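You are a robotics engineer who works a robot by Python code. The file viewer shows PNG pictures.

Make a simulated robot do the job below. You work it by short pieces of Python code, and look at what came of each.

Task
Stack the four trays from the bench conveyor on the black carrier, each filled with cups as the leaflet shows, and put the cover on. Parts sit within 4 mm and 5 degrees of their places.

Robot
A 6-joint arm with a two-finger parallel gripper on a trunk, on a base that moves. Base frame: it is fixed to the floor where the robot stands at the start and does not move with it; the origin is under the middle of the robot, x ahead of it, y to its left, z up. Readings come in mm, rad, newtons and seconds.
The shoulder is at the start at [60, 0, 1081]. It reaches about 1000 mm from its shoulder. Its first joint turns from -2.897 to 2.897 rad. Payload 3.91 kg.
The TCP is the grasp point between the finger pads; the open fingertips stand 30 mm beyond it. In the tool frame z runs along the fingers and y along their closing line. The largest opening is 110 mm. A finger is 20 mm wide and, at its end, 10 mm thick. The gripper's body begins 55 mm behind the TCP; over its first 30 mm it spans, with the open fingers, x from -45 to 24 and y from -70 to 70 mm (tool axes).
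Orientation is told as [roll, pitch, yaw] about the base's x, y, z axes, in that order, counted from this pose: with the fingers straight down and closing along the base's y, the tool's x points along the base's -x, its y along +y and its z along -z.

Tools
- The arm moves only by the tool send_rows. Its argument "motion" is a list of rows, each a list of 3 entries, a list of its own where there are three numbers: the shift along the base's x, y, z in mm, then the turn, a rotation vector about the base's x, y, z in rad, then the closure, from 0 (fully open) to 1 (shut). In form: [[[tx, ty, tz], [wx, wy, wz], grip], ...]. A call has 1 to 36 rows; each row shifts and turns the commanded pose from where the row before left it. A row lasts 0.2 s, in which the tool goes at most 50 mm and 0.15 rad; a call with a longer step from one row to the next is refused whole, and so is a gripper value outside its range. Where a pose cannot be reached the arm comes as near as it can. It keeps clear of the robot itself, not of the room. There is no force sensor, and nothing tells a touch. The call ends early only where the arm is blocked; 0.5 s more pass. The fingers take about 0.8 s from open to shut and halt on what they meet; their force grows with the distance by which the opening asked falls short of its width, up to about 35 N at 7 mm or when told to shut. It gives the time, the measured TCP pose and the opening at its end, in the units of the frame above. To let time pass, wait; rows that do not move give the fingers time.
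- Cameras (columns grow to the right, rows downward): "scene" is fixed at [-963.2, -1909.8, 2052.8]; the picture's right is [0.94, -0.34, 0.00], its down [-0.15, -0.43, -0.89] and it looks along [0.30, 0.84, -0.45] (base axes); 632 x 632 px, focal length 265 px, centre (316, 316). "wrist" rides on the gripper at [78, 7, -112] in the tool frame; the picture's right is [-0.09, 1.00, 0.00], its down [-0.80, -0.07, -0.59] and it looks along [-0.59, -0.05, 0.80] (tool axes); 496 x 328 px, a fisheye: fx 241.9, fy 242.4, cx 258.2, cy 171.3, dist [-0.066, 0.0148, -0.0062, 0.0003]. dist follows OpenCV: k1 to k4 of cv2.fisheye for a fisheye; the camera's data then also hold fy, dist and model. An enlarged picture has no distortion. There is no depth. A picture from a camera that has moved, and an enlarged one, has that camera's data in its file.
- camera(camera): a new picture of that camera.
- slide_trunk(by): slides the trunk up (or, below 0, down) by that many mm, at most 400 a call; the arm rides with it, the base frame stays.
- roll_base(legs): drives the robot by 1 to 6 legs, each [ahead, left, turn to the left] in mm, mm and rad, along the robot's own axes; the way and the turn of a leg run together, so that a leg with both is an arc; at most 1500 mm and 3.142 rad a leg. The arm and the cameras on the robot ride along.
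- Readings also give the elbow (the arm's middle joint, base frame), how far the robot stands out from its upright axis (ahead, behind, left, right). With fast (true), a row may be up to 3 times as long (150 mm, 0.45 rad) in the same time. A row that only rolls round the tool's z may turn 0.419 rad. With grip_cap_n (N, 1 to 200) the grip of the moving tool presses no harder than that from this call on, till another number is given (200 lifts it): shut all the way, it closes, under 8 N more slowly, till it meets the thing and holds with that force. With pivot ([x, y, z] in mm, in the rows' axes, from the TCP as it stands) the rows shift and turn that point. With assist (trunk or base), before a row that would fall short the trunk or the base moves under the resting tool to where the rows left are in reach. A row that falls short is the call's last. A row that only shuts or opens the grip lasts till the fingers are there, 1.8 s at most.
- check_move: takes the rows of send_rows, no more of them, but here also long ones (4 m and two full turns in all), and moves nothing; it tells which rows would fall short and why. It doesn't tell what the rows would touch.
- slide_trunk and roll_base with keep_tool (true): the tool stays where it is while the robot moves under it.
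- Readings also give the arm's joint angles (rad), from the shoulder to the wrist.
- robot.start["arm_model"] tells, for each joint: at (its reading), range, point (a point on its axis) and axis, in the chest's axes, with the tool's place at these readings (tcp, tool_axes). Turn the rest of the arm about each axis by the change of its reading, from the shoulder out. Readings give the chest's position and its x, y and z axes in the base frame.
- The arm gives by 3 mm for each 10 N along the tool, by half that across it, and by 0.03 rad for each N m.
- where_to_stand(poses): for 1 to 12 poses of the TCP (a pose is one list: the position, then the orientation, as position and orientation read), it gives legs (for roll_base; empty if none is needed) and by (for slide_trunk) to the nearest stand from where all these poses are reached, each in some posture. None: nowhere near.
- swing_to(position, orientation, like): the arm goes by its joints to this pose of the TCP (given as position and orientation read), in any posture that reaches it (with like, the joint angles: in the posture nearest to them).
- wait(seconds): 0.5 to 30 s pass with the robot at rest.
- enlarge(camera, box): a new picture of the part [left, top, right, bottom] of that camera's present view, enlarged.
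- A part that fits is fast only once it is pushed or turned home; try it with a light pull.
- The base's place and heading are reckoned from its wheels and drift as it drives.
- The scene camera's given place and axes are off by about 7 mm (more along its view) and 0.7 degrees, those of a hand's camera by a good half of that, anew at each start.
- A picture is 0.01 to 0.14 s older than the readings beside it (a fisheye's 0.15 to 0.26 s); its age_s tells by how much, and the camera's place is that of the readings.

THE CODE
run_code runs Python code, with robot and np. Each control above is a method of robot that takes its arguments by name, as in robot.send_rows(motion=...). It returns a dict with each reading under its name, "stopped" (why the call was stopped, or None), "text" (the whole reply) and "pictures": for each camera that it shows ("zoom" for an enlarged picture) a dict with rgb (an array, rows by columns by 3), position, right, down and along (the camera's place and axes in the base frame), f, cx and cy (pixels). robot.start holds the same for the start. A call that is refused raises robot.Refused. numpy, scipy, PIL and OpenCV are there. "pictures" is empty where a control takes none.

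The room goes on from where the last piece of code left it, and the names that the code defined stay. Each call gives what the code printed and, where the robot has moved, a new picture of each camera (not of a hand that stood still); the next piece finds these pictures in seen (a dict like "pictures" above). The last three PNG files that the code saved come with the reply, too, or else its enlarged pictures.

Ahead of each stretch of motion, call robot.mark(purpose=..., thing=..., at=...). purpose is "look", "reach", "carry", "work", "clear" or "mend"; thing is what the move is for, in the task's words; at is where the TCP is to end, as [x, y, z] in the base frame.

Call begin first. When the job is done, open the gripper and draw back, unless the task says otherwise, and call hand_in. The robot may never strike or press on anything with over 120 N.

Request:
begin()

```text
The code runs in /workdir/runs/start0.
t: 0.0
position: [458.2, 207.9, 1103.6]
orientation: [0.0, 0.001, 0.0]
grip_width: 109.9
joint angles: [-0.625, 0.421, 0.0, 1.545, 0.0, 1.176, 0.625]
elbow: [168.7, 73.1, 1494.3]
trunk travel left (down, up): [-496.0, 44.0]
robot x, y, heading: [-2.3, -3.0, -0.001]
stands out: [508.0, 280.0, 315.0, 280.0]
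chest position: [0.1, 1.7, 1081.2]
chest axes: [[1.0, 0.0, -0.0007], [0.0, 1.0, -0.0007], [0.0007, 0.0007, 1.0]]
at 0 s; pictures: scene, wrist
```

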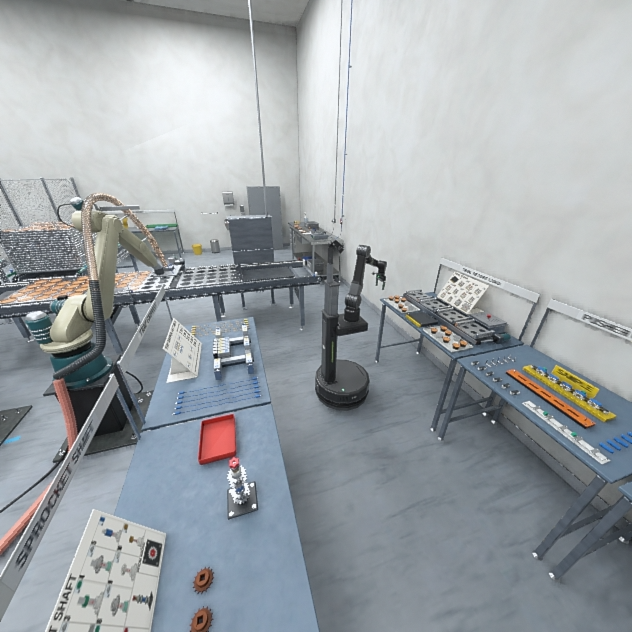

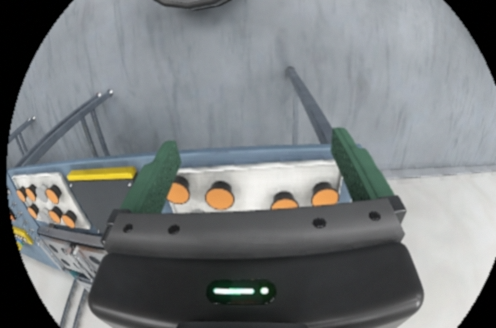

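```python
print(robot.start.keys())
print(robot.start['arm_model'])
for k,v in robot.start['pictures'].items():
    print(k,{a:b for a,b in v.items() if a!='rgb'})
r=robot.enlarge(camera='scene',box=[370,250,530,410])
r=robot.enlarge(camera='scene',box=[432,262,496,326])
r=robot.enlarge(camera='scene',box=[380,280,485,385])
```

```text
dict_keys(['stopped', 'text', 't', 'position', 'orientation', 'grip_width', 'joint angles', 'elbow', 'trunk travel left (down, up)', 'robot x, y, heading', 'stands out', 'chest position', 'chest axes', 'pictures', 'arm_model'])
{'at': [-0.6257, 0.4215, 0.0, 1.54444, 0.0, 1.17565, 0.6257], 'range': [[-2.86234, 2.86234], [-1.46608, 2.05949], [0.0, 0.0], [0.03491, 2.6529], [-2.86234, 2.86234], [-2.00713, 2.00713], [-3.00197, 3.00197]], 'point': [[59.4, -0.7, -179.8], [59.3, -0.8, 0.2], [102.0, 30.0, 117.9], [164.6, 75.2, 413.1], [235.3, 126.3, 322.7], [456.6, 205.9, 228.7], [456.6, 205.9, 158.7]], 'axis': [[0.0007, 0.0007, -1.0], [-0.5856, 0.8106, 0.0002], [0.0, 0.0, 0.0], [-0.5856, 0.8106, 0.0002], [0.7484, 0.5408, -0.3841], [-0.5856, 0.8106, 0.0002], [0.0007, 0.0007, -1.0]], 'slides': [False, False, False, False, False, False, False], 'tcp': [456.7, 206.0, 23.7], 'tool_axes': [[-1.0, 0.0, -0.0007], [0.0, 1.0, 0.0007], [0.0007, 0.0007, -1.0]]}
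scene {'position': array([ -963.2, -1909.8,  2052.8]), 'right': array([ 0.9417, -0.3364,  0.    ]), 'down': array([-0.1527, -0.4274, -0.8911]), 'along': array([ 0.2997,  0.8392, -0.4539]), 'f': 265.2, 'cx': 316.0, 'cy': 316.0, 'age_s': 0.07}
wrist {'position': array([ 379.7,  214.8, 1214.4]), 'right': array([ 8.760e-02,  9.961e-01, -7.000e-04]), 'down': array([ 0.8013, -0.07  ,  0.5942]), 'along': array([ 0.5919, -0.0527, -0.8043]), 'f': 241.9, 'cx': 258.2, 'cy': 171.3, 'fy': 242.4, 'dist': array([-0.066 ,  0.0148, -0.0062,  0.0003]), 'model': 'fisheye', 'age_s': 0.214}
at 0 s; pictures: 002_zoom.png, 003_zoom.png, 004_zoom.png
```

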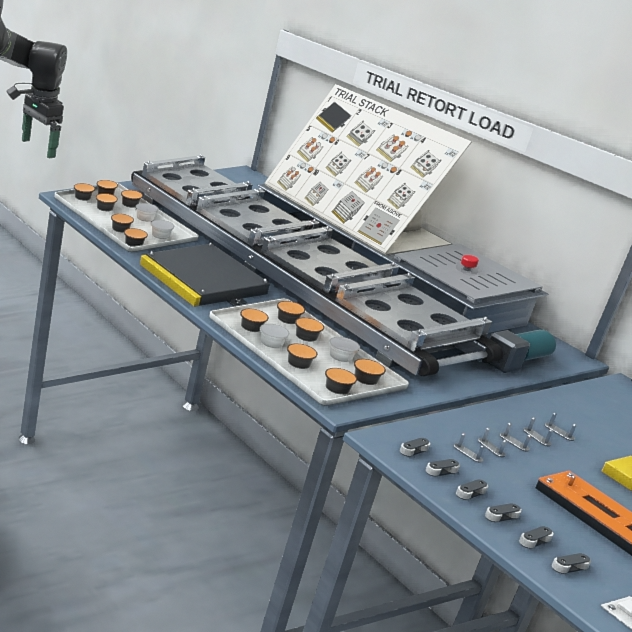

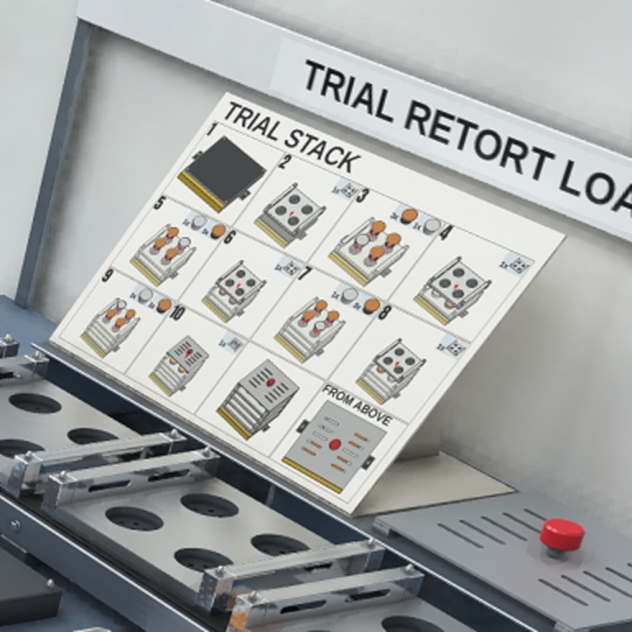

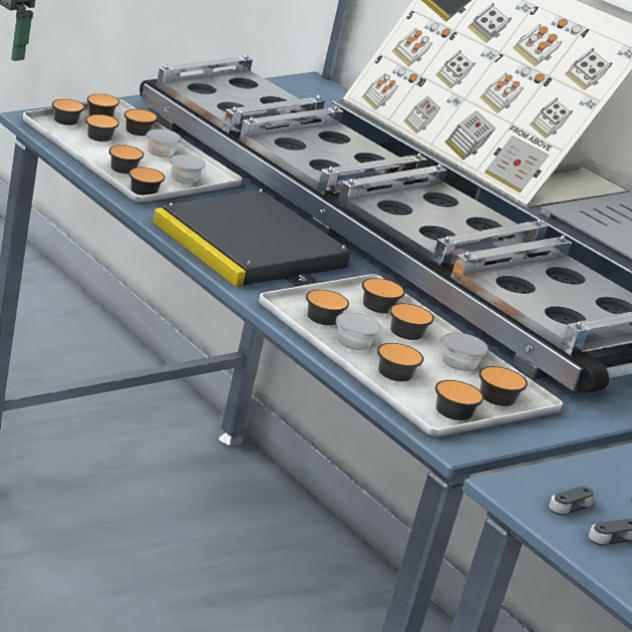

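```python
r=robot.enlarge(camera='scene',box=[438,272,480,314])
r=robot.enlarge(camera='scene',box=[440,295,520,375])
r=robot.enlarge(camera='wrist',box=[0,130,170,300])
print({a:b for a,b in r['pictures']['zoom'].items() if a!='rgb'}, r['pictures']['zoom']['rgb'].shape)
```

```text
{'position': array([ 379.7,  214.8, 1214.4]), 'right': array([ 8.760e-02,  9.961e-01, -7.000e-04]), 'down': array([ 0.8013, -0.07  ,  0.5942]), 'along': array([ 0.5919, -0.0527, -0.8043]), 'f': 115.7, 'cx': 247.8, 'cy': 247.8, 'age_s': 0.214} (496, 496, 3)
at 0 s; pictures: 005_zoom.png, 006_zoom.png, 007_zoom.png
```

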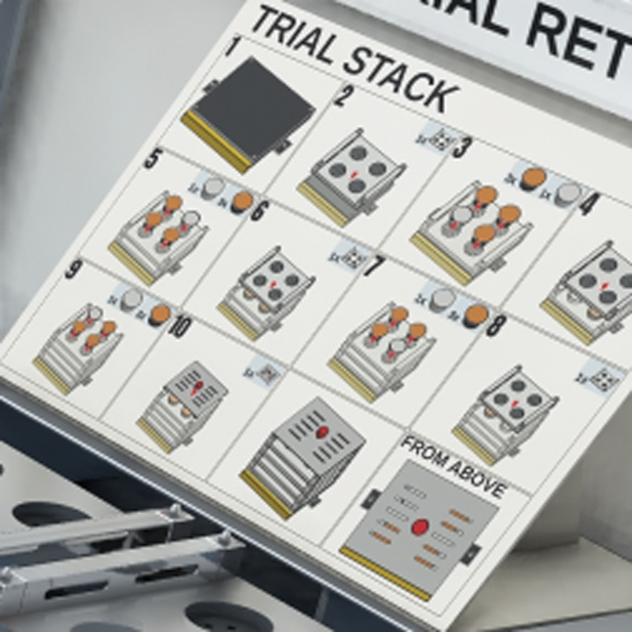

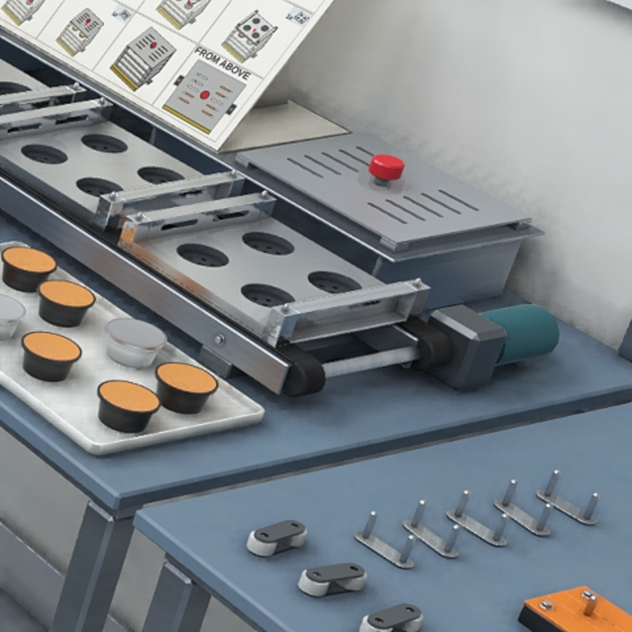

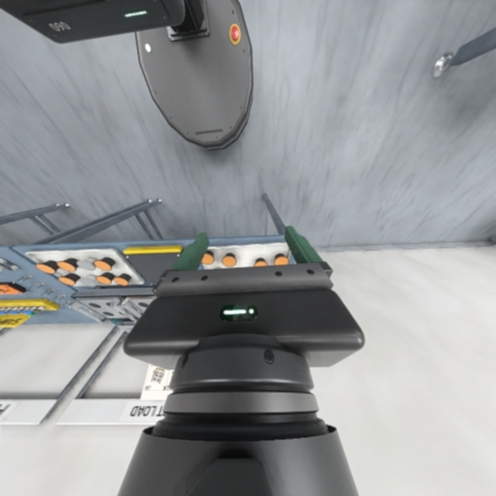

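```python
import cv2, os, pickle
from PIL import Image
from scipy.spatial.transform import Rotation as Rot
def meta(p): return {a:b for a,b in p.items() if a!='rgb'}
def zoom(cam,box):
    r=robot.enlarge(camera=cam,box=[int(b) for b in box]); return r['pictures']['zoom']
def ray(p,u,v):
    if p.get('model')=='fisheye':
        K=np.array([[p['f'],0,p['cx']],[0,p['fy'],p['cy']],[0,0,1]])
        x,y=cv2.fisheye.undistortPoints(np.array([[[u,v]]],float),K,np.array(p['dist']))[0,0]
    else:
        x,y=(u-p['cx'])/p['f'],(v-p['cy'])/p['f']
    d=p['right']*x+p['down']*y+p['along']
    return np.array(p['position'],float), d/np.linalg.norm(d)
def onz(p,u,v,z):
    o,d=ray(p,u,v); return o+d*(z-o[2])/d[2]
def proj(p,X):
    X=np.atleast_2d(np.array(X,float))-p['position']
    c=np.stack([X@p['right'],X@p['down'],X@p['along']],1)
    if p.get('model')=='fisheye':
        r=np.hypot(c[:,0],c[:,1]); th=np.arctan2(r,c[:,2]); k=p['dist']
        td=th*(1+k[0]*th**2+k[1]*th**4+k[2]*th**6+k[3]*th**8)
        return np.stack([p['cx']+p['f']*td*c[:,0]/r,p['cy']+p['fy']*td*c[:,1]/r],1)
    return np.stack([p['cx']+p['f']*c[:,0]/c[:,2],p['cy']+p['f']*c[:,1]/c[:,2]],1)
def tri(obs):
    A=np.zeros((3,3));b=np.zeros(3);rs=[]
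    for p,u,v in obs:
        o,d=ray(p,u,v);M=np.eye(3)-np.outer(d,d);A+=M;b+=M@o;rs.append((o,M))
    X=np.linalg.solve(A,b)
    return X,[round(float(np.linalg.norm(M@(X-o))),1) for o,M in rs]
np.set_printoptions(precision=1,suppress=True,linewidth=160)
w0a=zoom('wrist',[160,130,350,230])
w0b=zoom('wrist',[50,150,150,250])
s0=zoom('scene',[378,280,438,340])
with np.printoptions(precision=4):
    for p in (w0a,w0b,s0): print(meta(p),p['rgb'].shape)
print(os.getcwd(),os.listdir('.'))
```

```text
{'position': array([ 379.7,  214.8, 1214.4]), 'right': array([ 0.0876,  0.9961, -0.0007]), 'down': array([ 0.8013, -0.07  ,  0.5942]), 'along': array([ 0.5919, -0.0527, -0.8043]), 'f': 576.3, 'cx': 257.3, 'cy': 224.4, 'age_s': 0.214} (496, 496, 3)
{'position': array([ 379.7,  214.8, 1214.4]), 'right': array([ 0.0876,  0.9961, -0.0007]), 'down': array([ 0.8013, -0.07  ,  0.5942]), 'along': array([ 0.5919, -0.0527, -0.8043]), 'f': 560.9, 'cx': 770.0, 'cy': 139.0, 'age_s': 0.214} (496, 496, 3)
{'position': array([ -963.2, -1909.8,  2052.8]), 'right': array([ 0.9417, -0.3364,  0.    ]), 'down': array([-0.1527, -0.4274, -0.8911]), 'along': array([ 0.2997,  0.8392, -0.4539]), 'f': 2793.0, 'cx': -653.1, 'cy': 379.2, 'age_s': 0.07} (632, 632, 3)
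/workdir/runs/start0 ['now.json', '.link', '.new', '.mark', '.shown', 'printed.txt', 'pics']
at 0 s; pictures: 008_zoom.png, 009_zoom.png, 010_zoom.png
```

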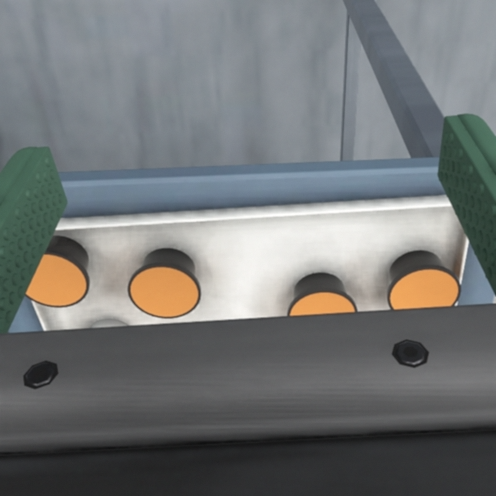

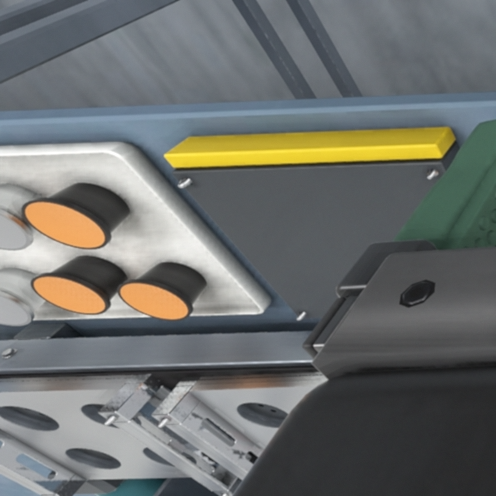

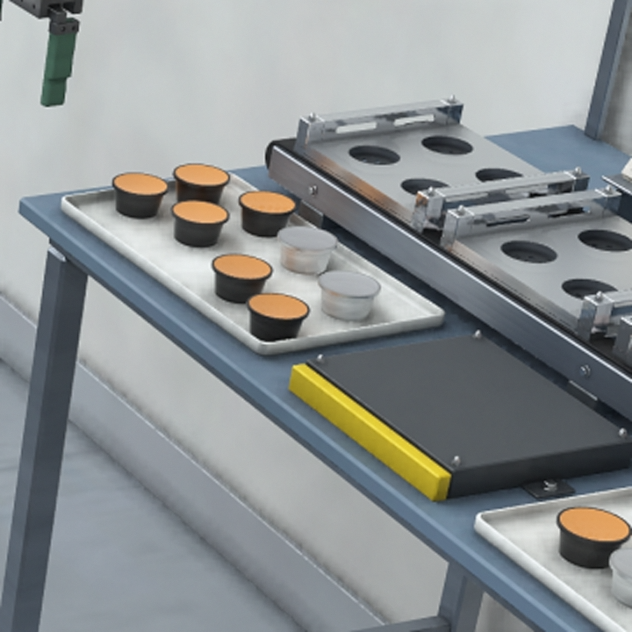

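```python
for n,o in dict(
 cupA=[(w0a,423,292),(s0,139,184)],
 cupB=[(w0a,165,292),(s0,242,267)],
 cupC=[(w0a,52,280),(s0,278,306)],
 pinFL=[(w0b,431,175),(s0,321,357)],
 pinFR=[(w0b,183,184),(s0,457,459)],
 pinBR=[(w0b,299,317),(s0,622,431)],
 ).items():
    print(n,*tri(o))
s1=zoom('scene',[425,310,485,370])
s2=zoom('scene',[400,285,460,345])
s3=zoom('scene',[450,300,510,360])
```

```text
cupA [676.6 303.  925.8] [13.0, 13.0]
cupB [673.1 119.2 912.1] [12.6, 12.6]
cupC [656.4  38.5 909.3] [12.3, 12.3]
pinFL [632.  -59.8 906.1] [11.9, 11.9]
pinFR [ 626.8 -254.3  901.3] [11.0, 11.0]
pinBR [ 792.9 -264.8  901.3] [12.5, 12.5]
at 0 s; pictures: 011_zoom.png, 012_zoom.png, 013_zoom.png
```

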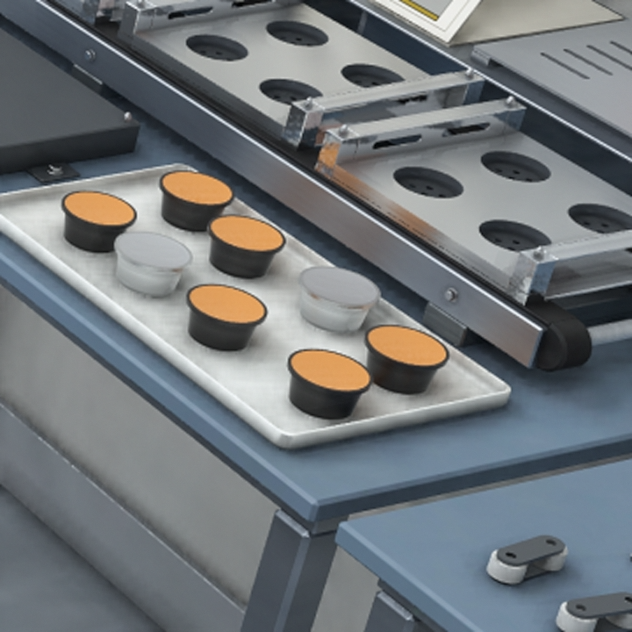

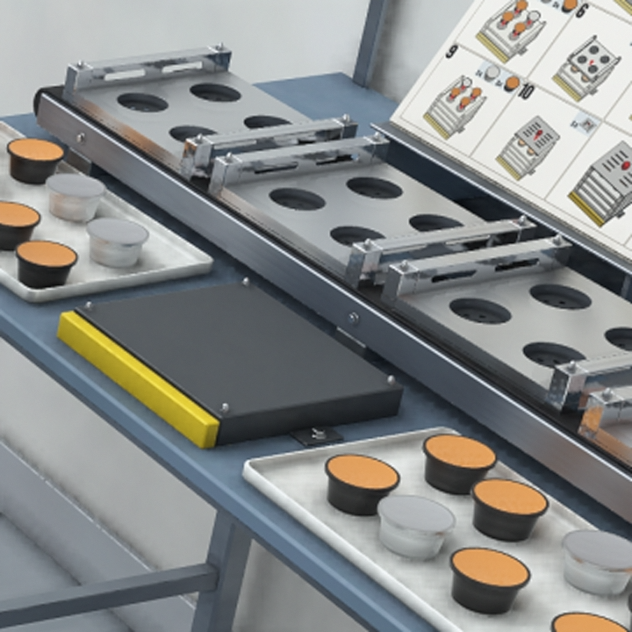

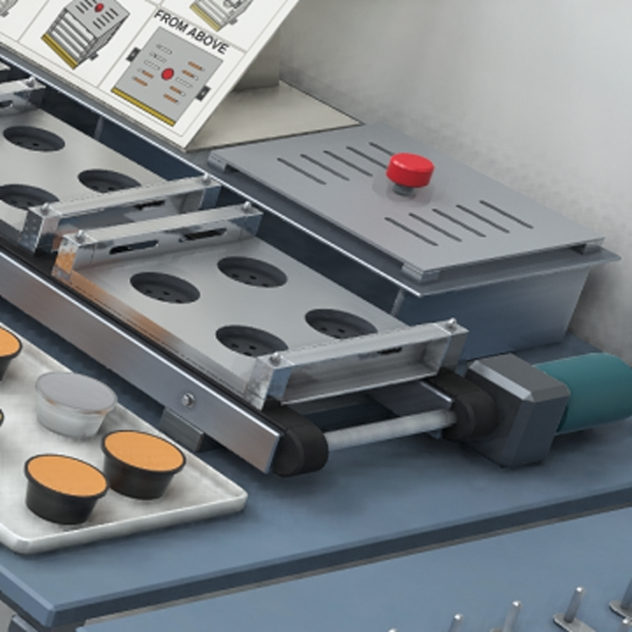

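```python
sg=zoom('scene',[366,256,402,292])
tcp=np.array(robot.start['position'])
for d in ([0,55,-30],[0,-55,-30],[0,65,-30],[0,-65,-30],[0,0,55]):
    print(d,proj(sg,tcp+d))
sl=zoom('scene',[435,268,492,325])
sr=zoom('scene',[300,230,410,410])
```

```text
[0, 55, -30] [[185.  557.9]]
[0, -55, -30] [[279.3 619.3]]
[0, 65, -30] [[176.7 552.5]]
[0, -65, -30] [[288.2 625.1]]
[0, 0, 55] [[246.1 459. ]]
at 0 s; pictures: 014_zoom.png, 015_zoom.png, 016_zoom.png
```

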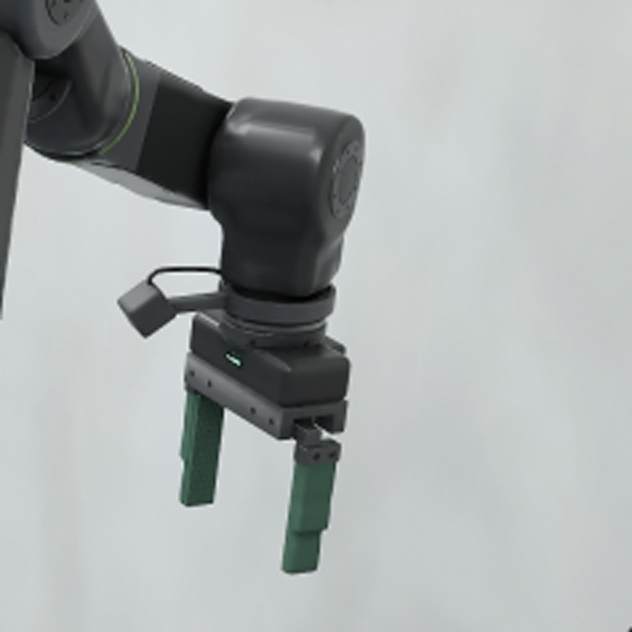

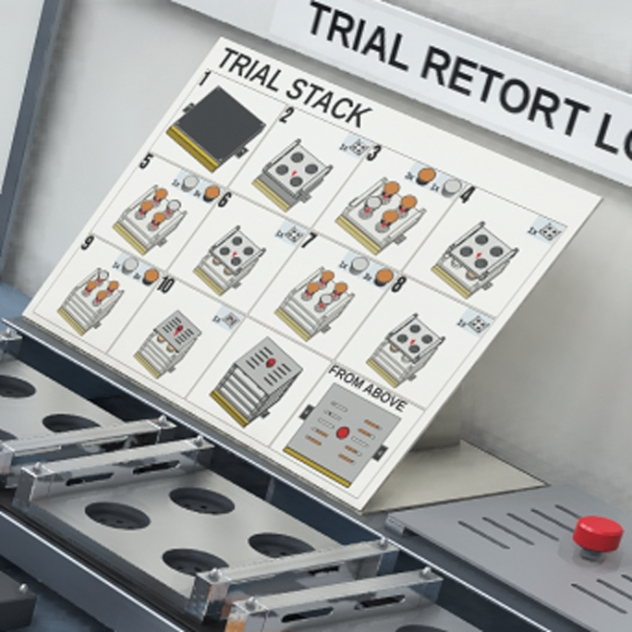

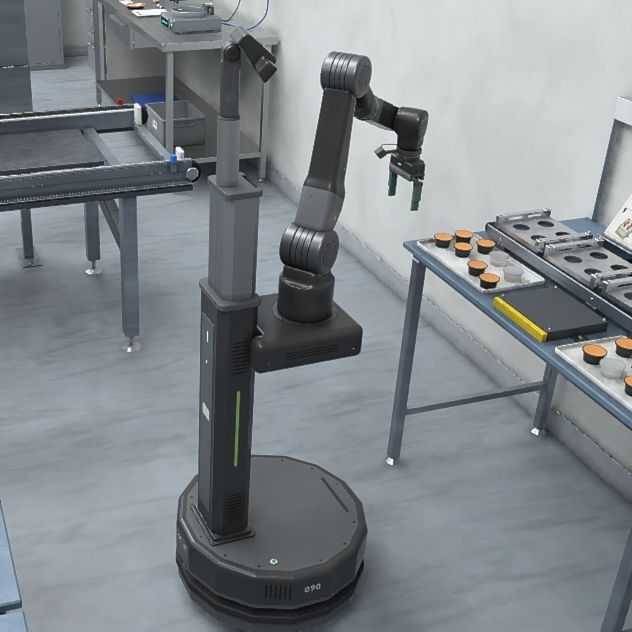

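```python
_,d_obs=ray(sg,248.5,535.5)
d_true=tcp+[0,0,-30]-sg['position']; d_true/=np.linalg.norm(d_true)
Rs=Rot.from_rotvec(np.cross(d_obs,d_true))
def fixs(p):
    q=dict(p)
    for k in ('right','down','along'): q[k]=Rs.apply(p[k])
    return q
S0,S1,S2,S3,SL,SR=[fixs(p) for p in (s0,s1,s2,s3,sl,sr)]
for n,o in dict(
 cupA=[(w0a,423,292),(S0,139,184)],
 cupB=[(w0a,165,292),(S0,242,267)],
 cupC=[(w0a,52,280),(S0,278,306)],
 pinFL=[(w0b,431,175),(S0,321,357)],
 pinFR=[(w0b,183,184),(S0,457,459)],
 pinBR=[(w0b,299,317),(S0,622,431)],
 trayFpin_l=[(w0b,162,423),(S2,402,266)],
 trayFpin_r=[(w0b,107,423),(S2,368,243)],
 t2=[(w0b,162,423),(S1,309,103)],
 t3=[(w0b,107,423),(S1,344,131)],
 ).items():
    print(n,*tri(o))
# leaflet rectified
src=np.float32([[221,37],[602,197],[361,511],[22,318]]);dst=np.float32([[0,0],[1400,0],[1400,1050],[0,1050]])
im=cv2.warpPerspective(sl['rgb'],cv2.getPerspectiveTransform(src,dst),(1400,1050),flags=cv2.INTER_CUBIC)
Image.fromarray(im).save('leaf.png')
```

```text
cupA [690.5 314.2 890.5] [2.0, 2.0]
cupB [677.  117.1 886. ] [2.3, 2.3]
cupC [657.8  33.5 885.5] [2.2, 2.2]
pinFL [631.2 -67.4 884.6] [2.2, 2.2]
pinFR [ 623.6 -264.   883.4] [2.7, 2.7]
pinBR [ 790.7 -271.7  883.8] [2.7, 2.7]
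trayFpin_l [ 762.8 -281.3 1000.3] [0.7, 0.7]
trayFpin_r [ 726.2 -274.1 1022. ] [2.1, 2.1]
t2 [ 850.2 -396.1  948.8] [3.2, 3.2]
t3 [ 841.8 -442.6  949.4] [4.5, 4.5]
at 0 s; pictures: leaf.png
```

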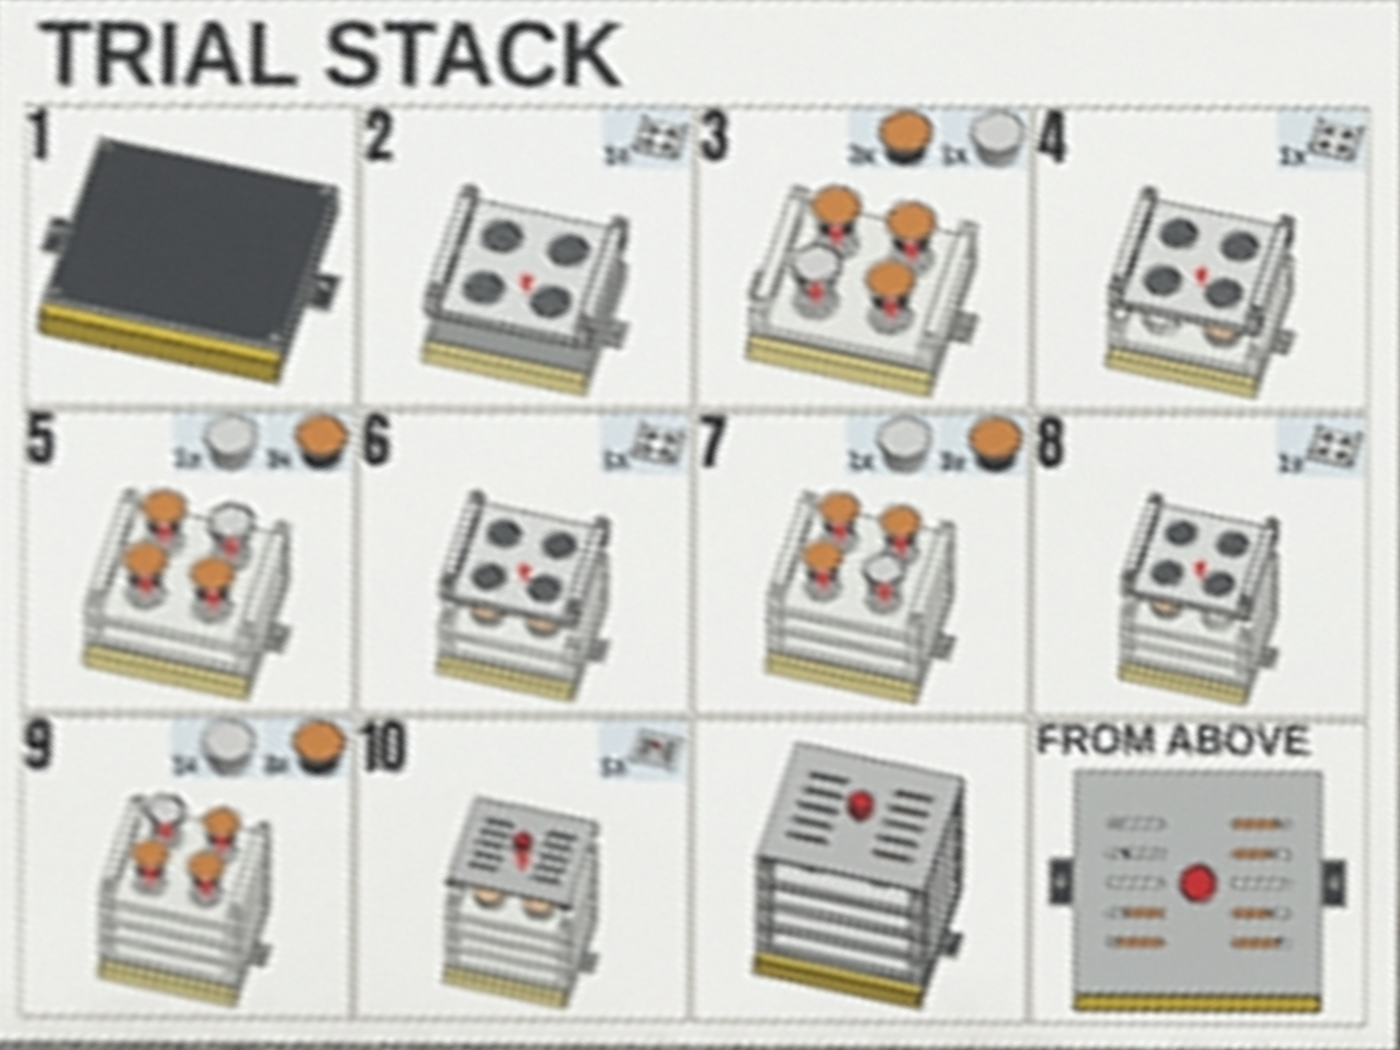

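```python
zt=946
for n,p,u,v in [('T1 FL',S2,79,63),('T1 BL',S2,220,46),('T1 FR',S2,199,137),('T1 BR',S2,346,119),('T2 FL',S2,228,155),('T2 BL',S2,376,137),('T2 FR',S2,368,241),('T2 BR',S2,523,220),('T3 FL',S2,402,264),('T3 BL',S2,558,238),
 ('T3 FR',S3,46,205),('T3 BR',S3,206,178),('T4 FL',S3,80,233),('T4 BL',S3,246,204),('T4 FR',S3,276,355),('T4 BR',S3,452,321)]:
    print(n,onz(p,u,v,zt))
for z in (900,920,940,960,980):
    c=[onz(S3,u,v,z) for u,v in [(207,151),(365,125),(606,238),(422,271)]]
    print(z,c,np.linalg.norm(c[1]-c[0]),np.linalg.norm(c[2]-c[1]),np.mean(c,0))
for u,v in [(20,200),(575,125)]: print('bench',onz(S0,u,v,855))
print('bench',onz(S1,315,507,855))
for u,v in [(99,208),(196,187),(246,234),(153,250),(227,301),(339,285),(329,369),(407,346)]: print('cupR',onz(S1,u,v,886))
for u,v in [(139,184),(201,173),(200,211),(268,202),(307,238),(349,282),(242,267),(278,306)]: print('cupL',onz(S0,u,v,886))
z1=zoom('scene',[465,325,501,361]);z2=zoom('scene',[468,305,508,345]);z3=zoom('scene',[430,300,466,336])
```

```text
T1 FL [875.7 296.1 946. ]
T1 BL [1043.7  284.8  946. ]
T1 FR [867.6  96.8 946. ]
T1 BR [1032.8   83.6  946. ]
T2 FL [865.6  51.9 946. ]
T2 BL [1029.4   37.9  946. ]
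T2 FR [ 858.  -147.1  946. ]
T2 BR [1022.1 -159.9  946. ]
T3 FL [ 853.2 -195.1  946. ]
T3 BL [1023.2 -200.5  946. ]
T3 FR [ 853.4 -391.8  946. ]
T3 BR [1016.6 -400.   946. ]
T4 FL [ 842.6 -438.8  946. ]
T4 BL [1010.  -446.7  946. ]
T4 FR [ 833.4 -637.4  946. ]
T4 BR [1001.9 -645.2  946. ]
900 [array([1141.9, -297.8,  900. ]), array([1318.7, -307. ,  900. ]), array([1326.5, -535.2,  900. ]), array([1131.9, -524.3,  900. ])] 177.04762496115669 228.308534869553 [1229.7 -416.1  900. ]
920 [array([1105.3, -325.7,  920. ]), array([1279.1, -334.8,  920. ]), array([1286.8, -559. ,  920. ]), array([1095.6, -548.4,  920. ])] 173.97601453504362 224.34759568028255 [1191.7 -442.   920. ]
940 [array([1068.8, -353.7,  940. ]), array([1239.5, -362.6,  940. ]), array([1247. , -582.9,  940. ]), array([1059.3, -572.4,  940. ])] 170.90440410893035 220.3866564910119 [1153.7 -467.9  940. ]
960 [array([1032.3, -381.7,  960. ]), array([1199.9, -390.4,  960. ]), array([1207.3, -606.7,  960. ]), array([1022.9, -596.5,  960. ])] 167.8327936828175 216.42571730174168 [1115.6 -493.8  960. ]
980 [array([ 995.8, -409.6,  980. ]), array([1160.3, -418.2,  980. ]), array([1167.6, -630.6,  980. ]), array([ 986.6, -620.5,  980. ])] 164.76118325670447 212.46477811247107 [1077.6 -519.7  980. ]
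bench [596.7 387.  855. ]
bench [1285.4  354.1  855. ]
bench [ 542.5 -743.5  855. ]
cupR [ 648.6 -397.1  886. ]
cupR [ 747.7 -396.8  886. ]
cupR [ 730.4 -470.2  886. ]
cupR [ 642.7 -464.6  886. ]
cupR [ 642.  -544.3  886. ]
cupR [ 740.8 -555.5  886. ]
cupR [ 643.4 -644.2  886. ]
cupR [ 722.2 -639.9  886. ]
cupL [693.6 320.8 886. ]
cupL [770.6 323.1 886. ]
cupL [712.8 241.4 886. ]
cupL [791.  236.7 886. ]
cupL [774.  149.6 886. ]
cupL [749.3  51.3 886. ]
cupL [673.2 114.8 886. ]
cupL [653.4  30.5 886. ]
at 0 s; pictures: 017_zoom.png, 018_zoom.png, 019_zoom.png
```

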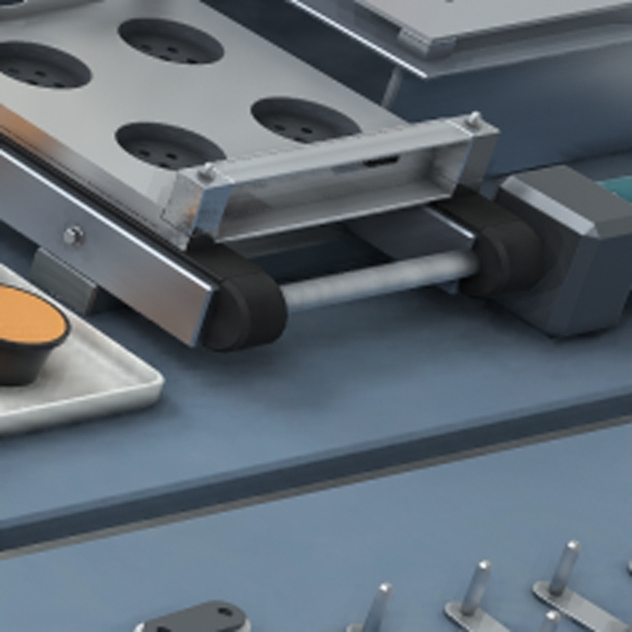

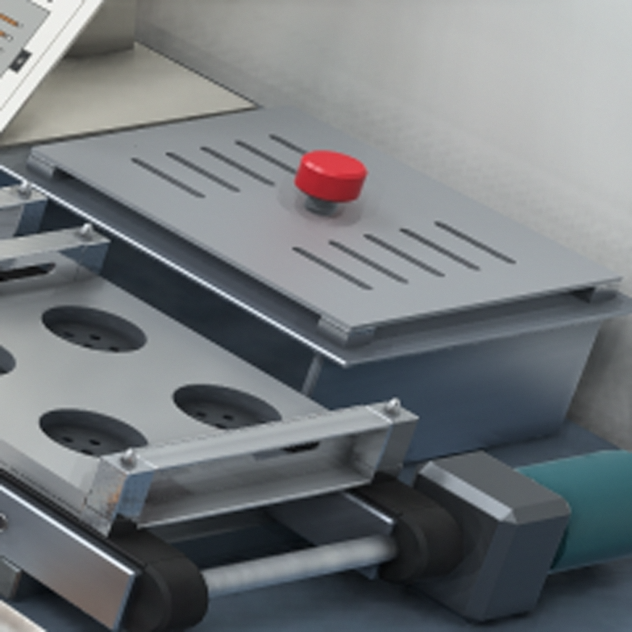

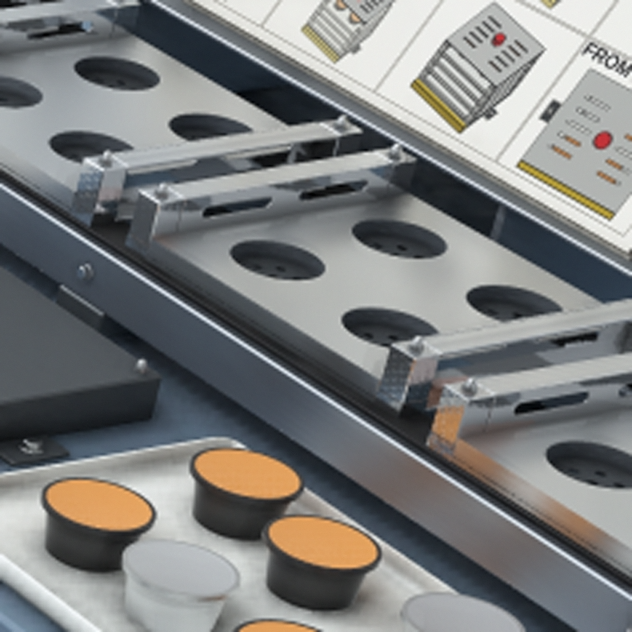

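```python
for u,v in [(363,324),(257,342),(333,297)]: print('shelf',onz(SR,u,v,895))
for u,v in [(391,463),(537,433)]: print('foot',onz(SR,u,v,5))
Z2=fixs(z2)
for z in (920,930,940,950):
    c=[onz(Z2,u,v,z) for u,v in [(29,149),(282,103),(622,278),(351,331)]]
    print(z,np.array(c).round(0).tolist(),[round(np.linalg.norm(c[i]-c[i-1])) for i in range(4)],np.mean(c,0), onz(Z2,331,162,z+28))
Z3=fixs(z3)
for z in (910,918,925):
  print([onz(Z3,u,v,z) for u,v in [(278,259),(399,238),(515,305),(390,327),(231,254),(325,266)]])
poses=[[955,190,960,0,0,0.8],[922,-542,960,0,0,-0.8],[710,-170,900,0,0,0],[710,-170,1100,0,0,0],[770,323,900,0,0,0],[643,-644,900,0,0,0],[1160,-465,985,0,0,0]]
print(robot.where_to_stand(poses=poses)['text'])
poses[-1]=[1160,-465,985,0,-0.3,0]
print(robot.where_to_stand(poses=poses)['text'])
```

```text
shelf [ 173.1 -100.9  895. ]
shelf [-118.9  -92.8  895. ]
shelf [171.9  59.5 895. ]
foot [631.8 355.5   5. ]
foot [1237.7  329.6    5. ]
920 [[1105.0, -328.0, 920.0], [1296.0, -333.0, 920.0], [1285.0, -558.0, 920.0], [1093.0, -552.0, 920.0]] [224, 191, 226, 192] [1195.1 -442.7  920. ] [1201.6 -437.5  948. ]
930 [[1087.0, -342.0, 930.0], [1276.0, -347.0, 930.0], [1266.0, -570.0, 930.0], [1075.0, -564.0, 930.0]] [222, 189, 224, 190] [1176.  -455.7  930. ] [1182.  -450.8  958. ]
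940 [[1069.0, -356.0, 940.0], [1256.0, -361.0, 940.0], [1246.0, -582.0, 940.0], [1057.0, -576.0, 940.0]] [220, 187, 222, 189] [1157.  -468.6  940. ] [1162.4 -464.1  968. ]
950 [[1051.0, -370.0, 950.0], [1236.0, -375.0, 950.0], [1226.0, -594.0, 950.0], [1039.0, -588.0, 950.0]] [218, 186, 220, 187] [1137.9 -481.6  950. ] [1142.9 -477.5  978. ]
[array([ 911.7, -237. ,  910. ]), array([ 998.5, -239.8,  910. ]), array([ 996.3, -328.7,  910. ]), array([ 909. , -325.4,  910. ]), array([ 890.7, -222.5,  910. ]), array([ 930.8, -253.4,  910. ])]
[array([ 898.6, -248.7,  918. ]), array([ 984.8, -251.5,  918. ]), array([ 982.6, -339.8,  918. ]), array([ 895.9, -336.5,  918. ]), array([ 877.7, -234.4,  918. ]), array([ 917.5, -264.9,  918. ])]
[array([ 887.1, -258.9,  925. ]), array([ 972.8, -261.7,  925. ]), array([ 970.6, -349.5,  925. ]), array([ 884.5, -346.2,  925. ]), array([ 866.3, -244.7,  925. ]), array([ 905.9, -275.1,  925. ])]
legs: [[525.0, -225.0, 0.0]]
by: -200.0
legs: [[525.0, -225.0, 0.0]]
by: -200.0
at 0 s; pictures: scene, wrist
```

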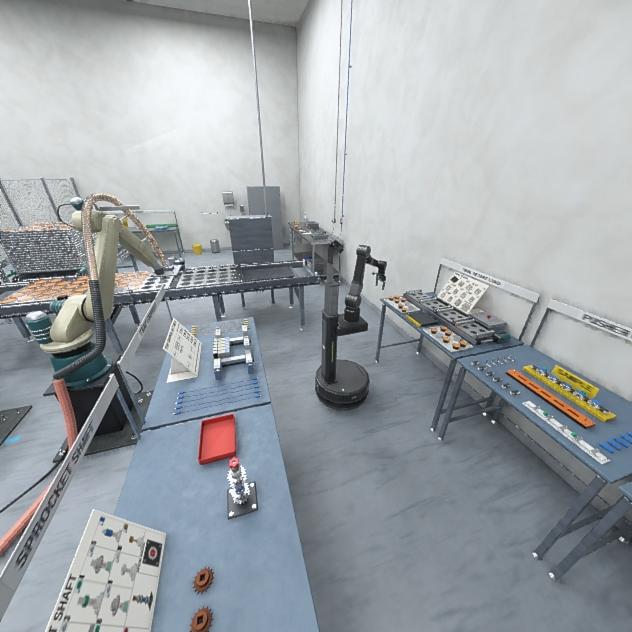

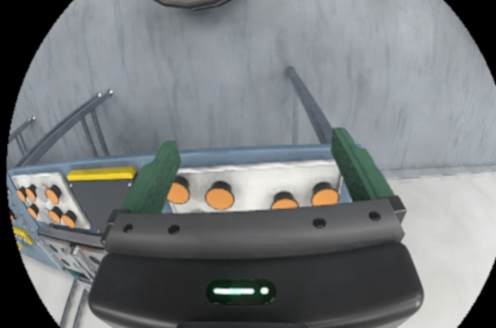

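```python
robot.mark(purpose='reach',thing='first tray',at=[780,-22,1103])
r=robot.roll_base(legs=[[322,-227,0]])
print(r['text'])
```

```text
t: 2.8
position: [772.8, -22.2, 1102.8]
orientation: [0.0, 0.001, -0.004]
grip_width: 109.9
joint angles: [-0.627, 0.422, 0.0, 1.545, 0.0, 1.176, 0.627]
elbow: [478.3, -153.8, 1493.8]
trunk travel left (down, up): [-496.0, 44.0]
robot x, y, heading: [314.7, -224.9, -0.004]
stands out: [508.0, 280.0, 315.0, 280.0]
chest position: [315.0, -225.6, 1080.0]
chest axes: [[1.0, -0.005, -0.0008], [0.005, 1.0, -0.0007], [0.0008, 0.0007, 1.0]]
at 3 s; pictures: scene, wrist
```

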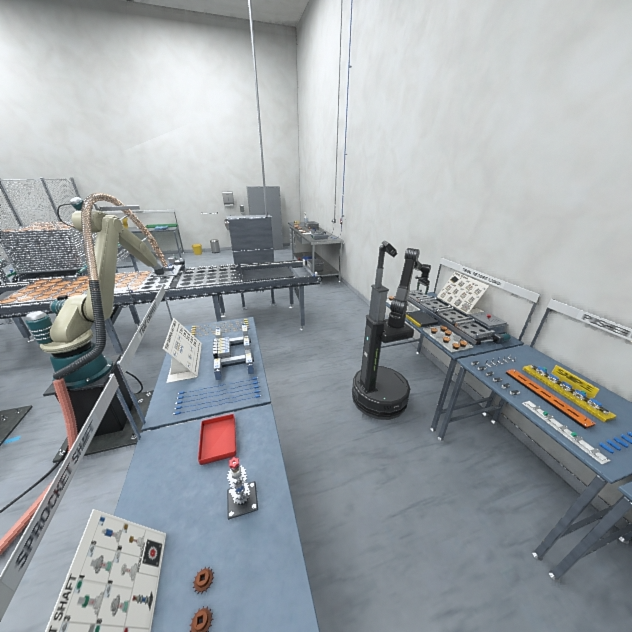

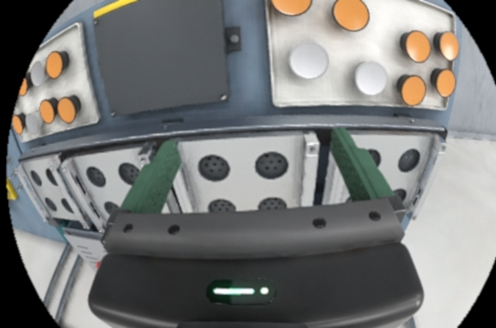

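```python
V={}   # views: name -> picture dict (+ tcp pose)
def state(r):
    global cur
    cur=r; return r
state(r)
def wz(name,box):
    p=zoom('wrist',box); p['tcp']=np.array(cur['position']); p['rpy']=np.array(cur['orientation']); V[name]=p; return p
w0a['tcp']=w0b['tcp']=np.array(robot.start['position'])
wz('a_tray',[170,110,330,230])
wz('a_car',[85,0,245,130])
wz('a_cups',[265,0,465,125])
with np.printoptions(precision=4):
    for k in V: print(k,meta(V[k]))
```

```text
a_tray {'position': array([ 693.9,  -15. , 1216.3]), 'right': array([ 0.0938,  0.9956, -0.002 ]), 'down': array([ 0.8009, -0.0742,  0.5941]), 'along': array([ 0.5913, -0.0573, -0.8044]), 'f': 695.5, 'cx': 275.7, 'cy': 252.0, 'age_s': 0.207, 'tcp': array([ 772.8,  -22.2, 1102.8]), 'rpy': array([ 0.   ,  0.001, -0.004])}
a_car {'position': array([ 693.9,  -15. , 1216.3]), 'right': array([ 0.0938,  0.9956, -0.002 ]), 'down': array([ 0.8009, -0.0742,  0.5941]), 'along': array([ 0.5913, -0.0573, -0.8044]), 'f': 391.6, 'cx': 517.5, 'cy': 537.0, 'age_s': 0.207, 'tcp': array([ 772.8,  -22.2, 1102.8]), 'rpy': array([ 0.   ,  0.001, -0.004])}
a_cups {'position': array([ 693.9,  -15. , 1216.3]), 'right': array([ 0.0938,  0.9956, -0.002 ]), 'down': array([ 0.8009, -0.0742,  0.5941]), 'along': array([ 0.5913, -0.0573, -0.8044]), 'f': 234.5, 'cx': -6.9, 'cy': 502.6, 'age_s': 0.207, 'tcp': array([ 772.8,  -22.2, 1102.8]), 'rpy': array([ 0.   ,  0.001, -0.004])}
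at 3 s; pictures: 025_zoom.png, 026_zoom.png, 027_zoom.png
```

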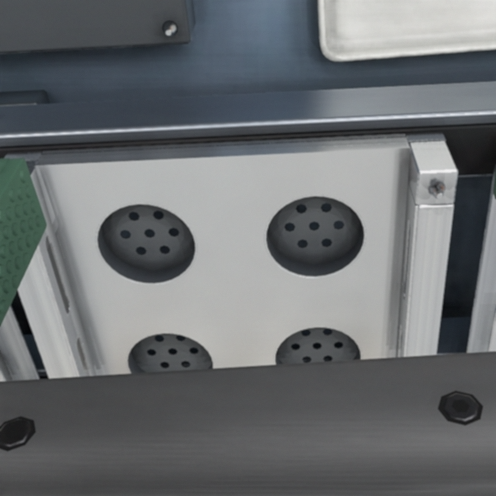

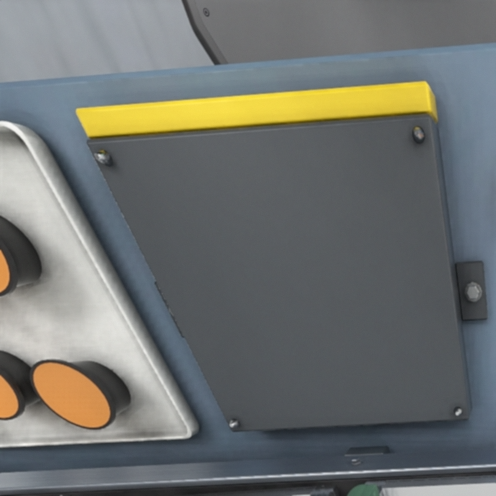

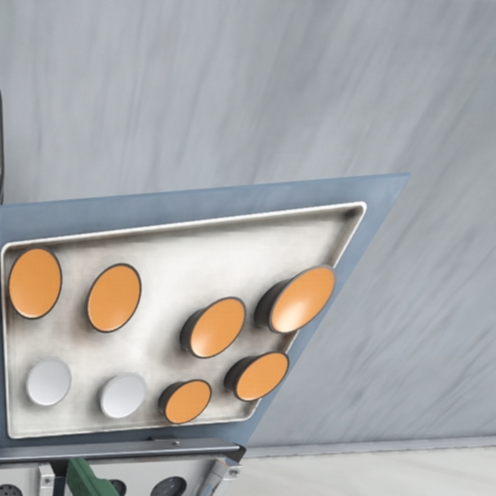

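```python
def fish():
    global W
    W=robot.camera(camera='wrist')['pictures']['wrist']; return W
def wlook(name,X,half=41):
    u,v=proj(W,X)[0]
    u=min(max(u,half),496-half); v=min(max(v,half),328-half)
    return wz(name,[round(u-half),round(v-half),round(u+half),round(v+half)])
def ortho(p,c,size=(100,100),s=5,yaw=0):
    # top-down view: picture up = +x, picture left = +y
    nx,ny=int(size[0]*s),int(size[1]*s)
    a=(nx/2-0.5-np.arange(nx))/s; b=(ny/2-0.5-np.arange(ny))/s
    A,B=np.meshgrid(a,b,indexing='ij')
    X=c[0]+A*np.cos(yaw)-B*np.sin(yaw);Y=c[1]+A*np.sin(yaw)+B*np.cos(yaw)
    uv=proj(p,np.stack([X.ravel(),Y.ravel(),np.full(X.size,c[2])],1)).astype(np.float32)
    return cv2.remap(p['rgb'],uv[:,0].reshape(nx,ny),uv[:,1].reshape(nx,ny),cv2.INTER_CUBIC)
def save(im,n): Image.fromarray(im).save(n)
def crop(p,u,v,h=40,k=6):
    M=np.float32([[k,0,-(u-h)*k],[0,k,-(v-h)*k]])
    return cv2.warpAffine(p['rgb'],M,(2*h*k,2*h*k),flags=cv2.INTER_CUBIC)
fish()
with np.printoptions(precision=4): print(meta(W))
f1=wz('a_f1',[130,120,212,202]); f2=wz('a_f2',[305,110,387,192])
save(np.hstack([cv2.resize(f1['rgb'],None,fx=2,fy=2,interpolation=cv2.INTER_CUBIC),cv2.resize(f2['rgb'],None,fx=2,fy=2,interpolation=cv2.INTER_CUBIC)]),'f.png')
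for p,sgn in((f1,-1),(f2,1)):
    for d in ([10,55,-30],[-10,55,-30],[-10,65,-30],[10,65,-30],[-10,55,0],[10,55,0]):
        d=np.array(d)*[1,sgn,1]; print(d,2*proj(p,p['tcp']+Rot.from_euler('xyz',p['rpy']).apply(d)))
```

```text
{'position': array([ 693.9,  -15. , 1216.3]), 'right': array([ 0.0938,  0.9956, -0.002 ]), 'down': array([ 0.8009, -0.0742,  0.5941]), 'along': array([ 0.5913, -0.0573, -0.8044]), 'f': 241.9, 'cx': 258.2, 'cy': 171.3, 'fy': 242.4, 'dist': array([-0.066 ,  0.0148, -0.0062,  0.0003]), 'model': 'fisheye', 'age_s': 0.207}
[ 10 -55 -30] [[714.  481.3]]
[-10 -55 -30] [[632.4 233.3]]
[-10 -65 -30] [[487.6 245.1]]
[ 10 -65 -30] [[578.9 491.5]]
[-10 -55   0] [[485.4 478. ]]
[ 10 -55   0] [[592.1 747. ]]
[ 10  55 -30] [[332.7 480.8]]
[-10  55 -30] [[366.6 218.3]]
[-10  65 -30] [[521.6 205.7]]
[ 10  65 -30] [[476.4 470. ]]
[-10  55   0] [[519.7 445.5]]
[10 55  0] [[467.2 733.7]]
at 3 s; pictures: f.png
```

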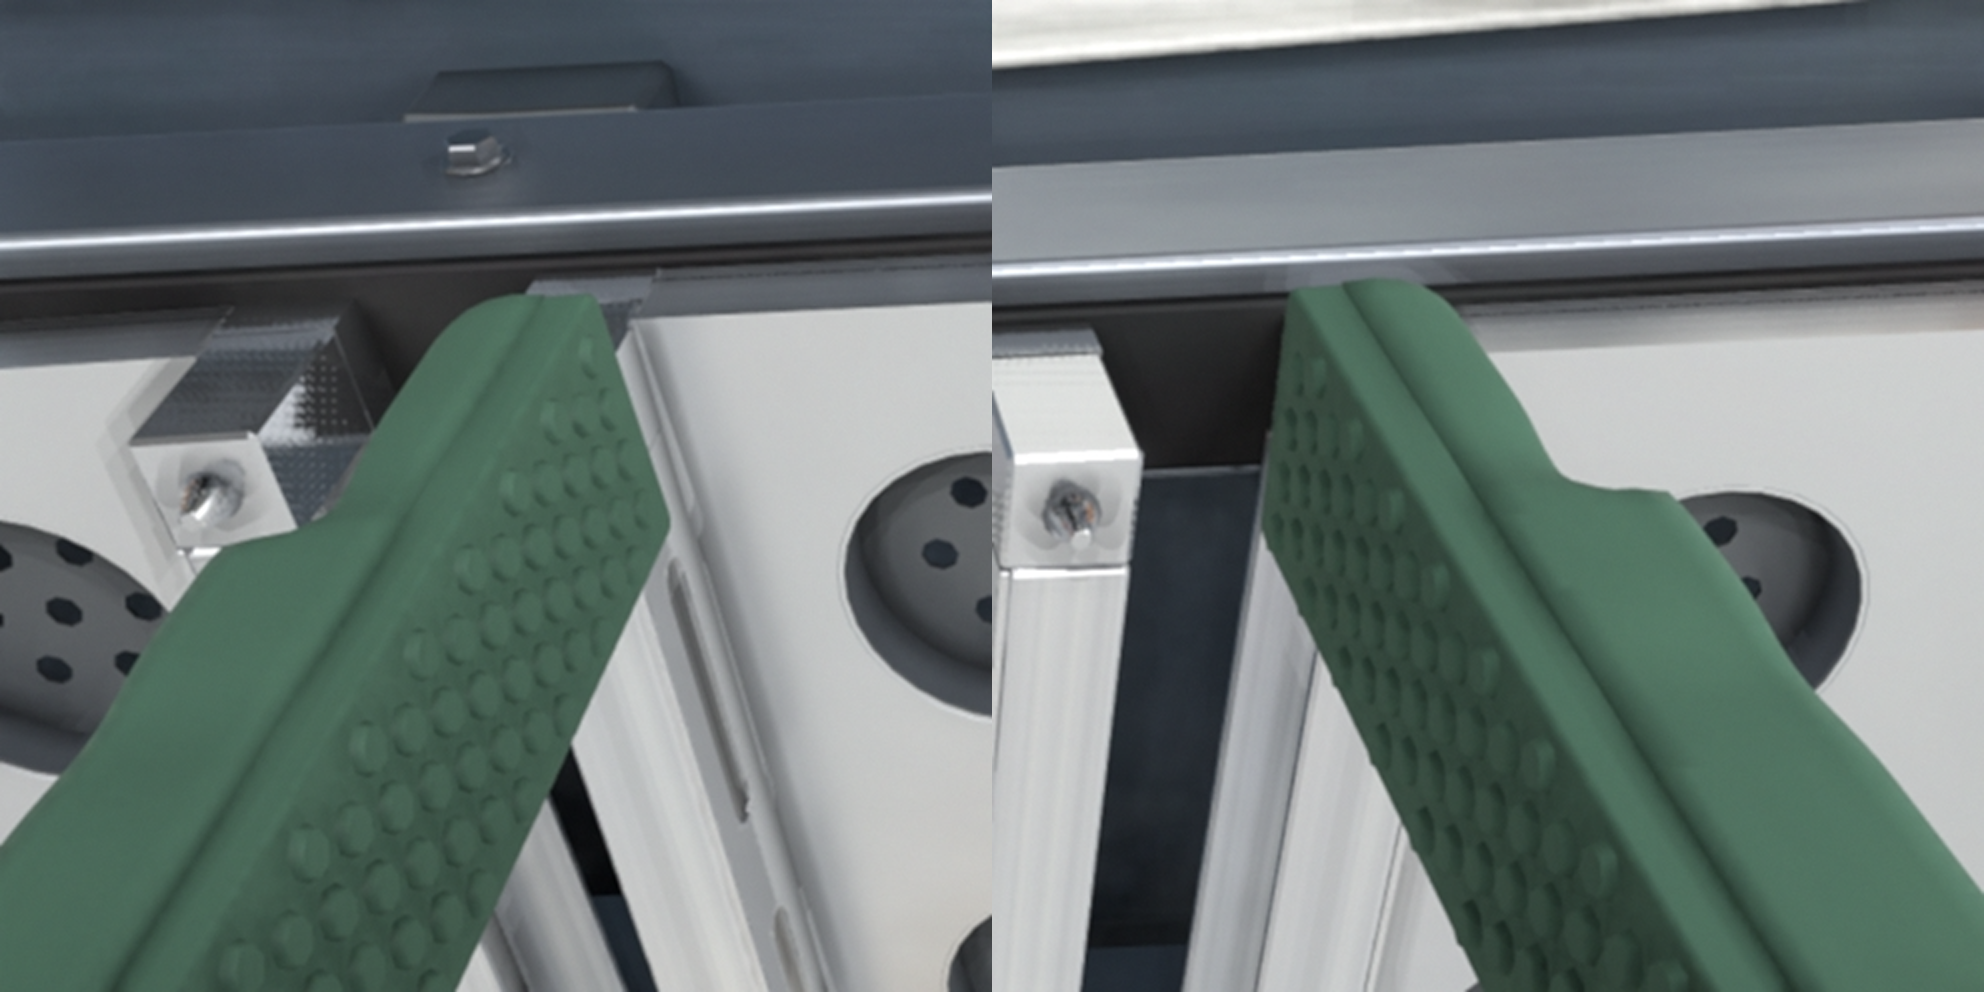

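```python
def hs(*ps,n='h.png'):
    rows=[np.hstack([p['rgb'] if isinstance(p,dict) else p for p in ps[i:i+3]]) for i in range(0,len(ps),3)]
    w=max(r.shape[1] for r in rows)
    save(np.vstack([np.pad(r,((0,0),(0,w-r.shape[1]),(0,0))) for r in rows]),n)
a=[wlook('a_FL',[631,-67,884]),wlook('a_FR',[624,-264,884]),wlook('a_BL',[797,-75,884]),wlook('a_BR',[790,-272,884]),
   wz('a_p1',[172,128,254,210]),wz('a_p2',[230,125,312,207])]
hs(*a)
```

```text
at 3 s; pictures: h.png
```

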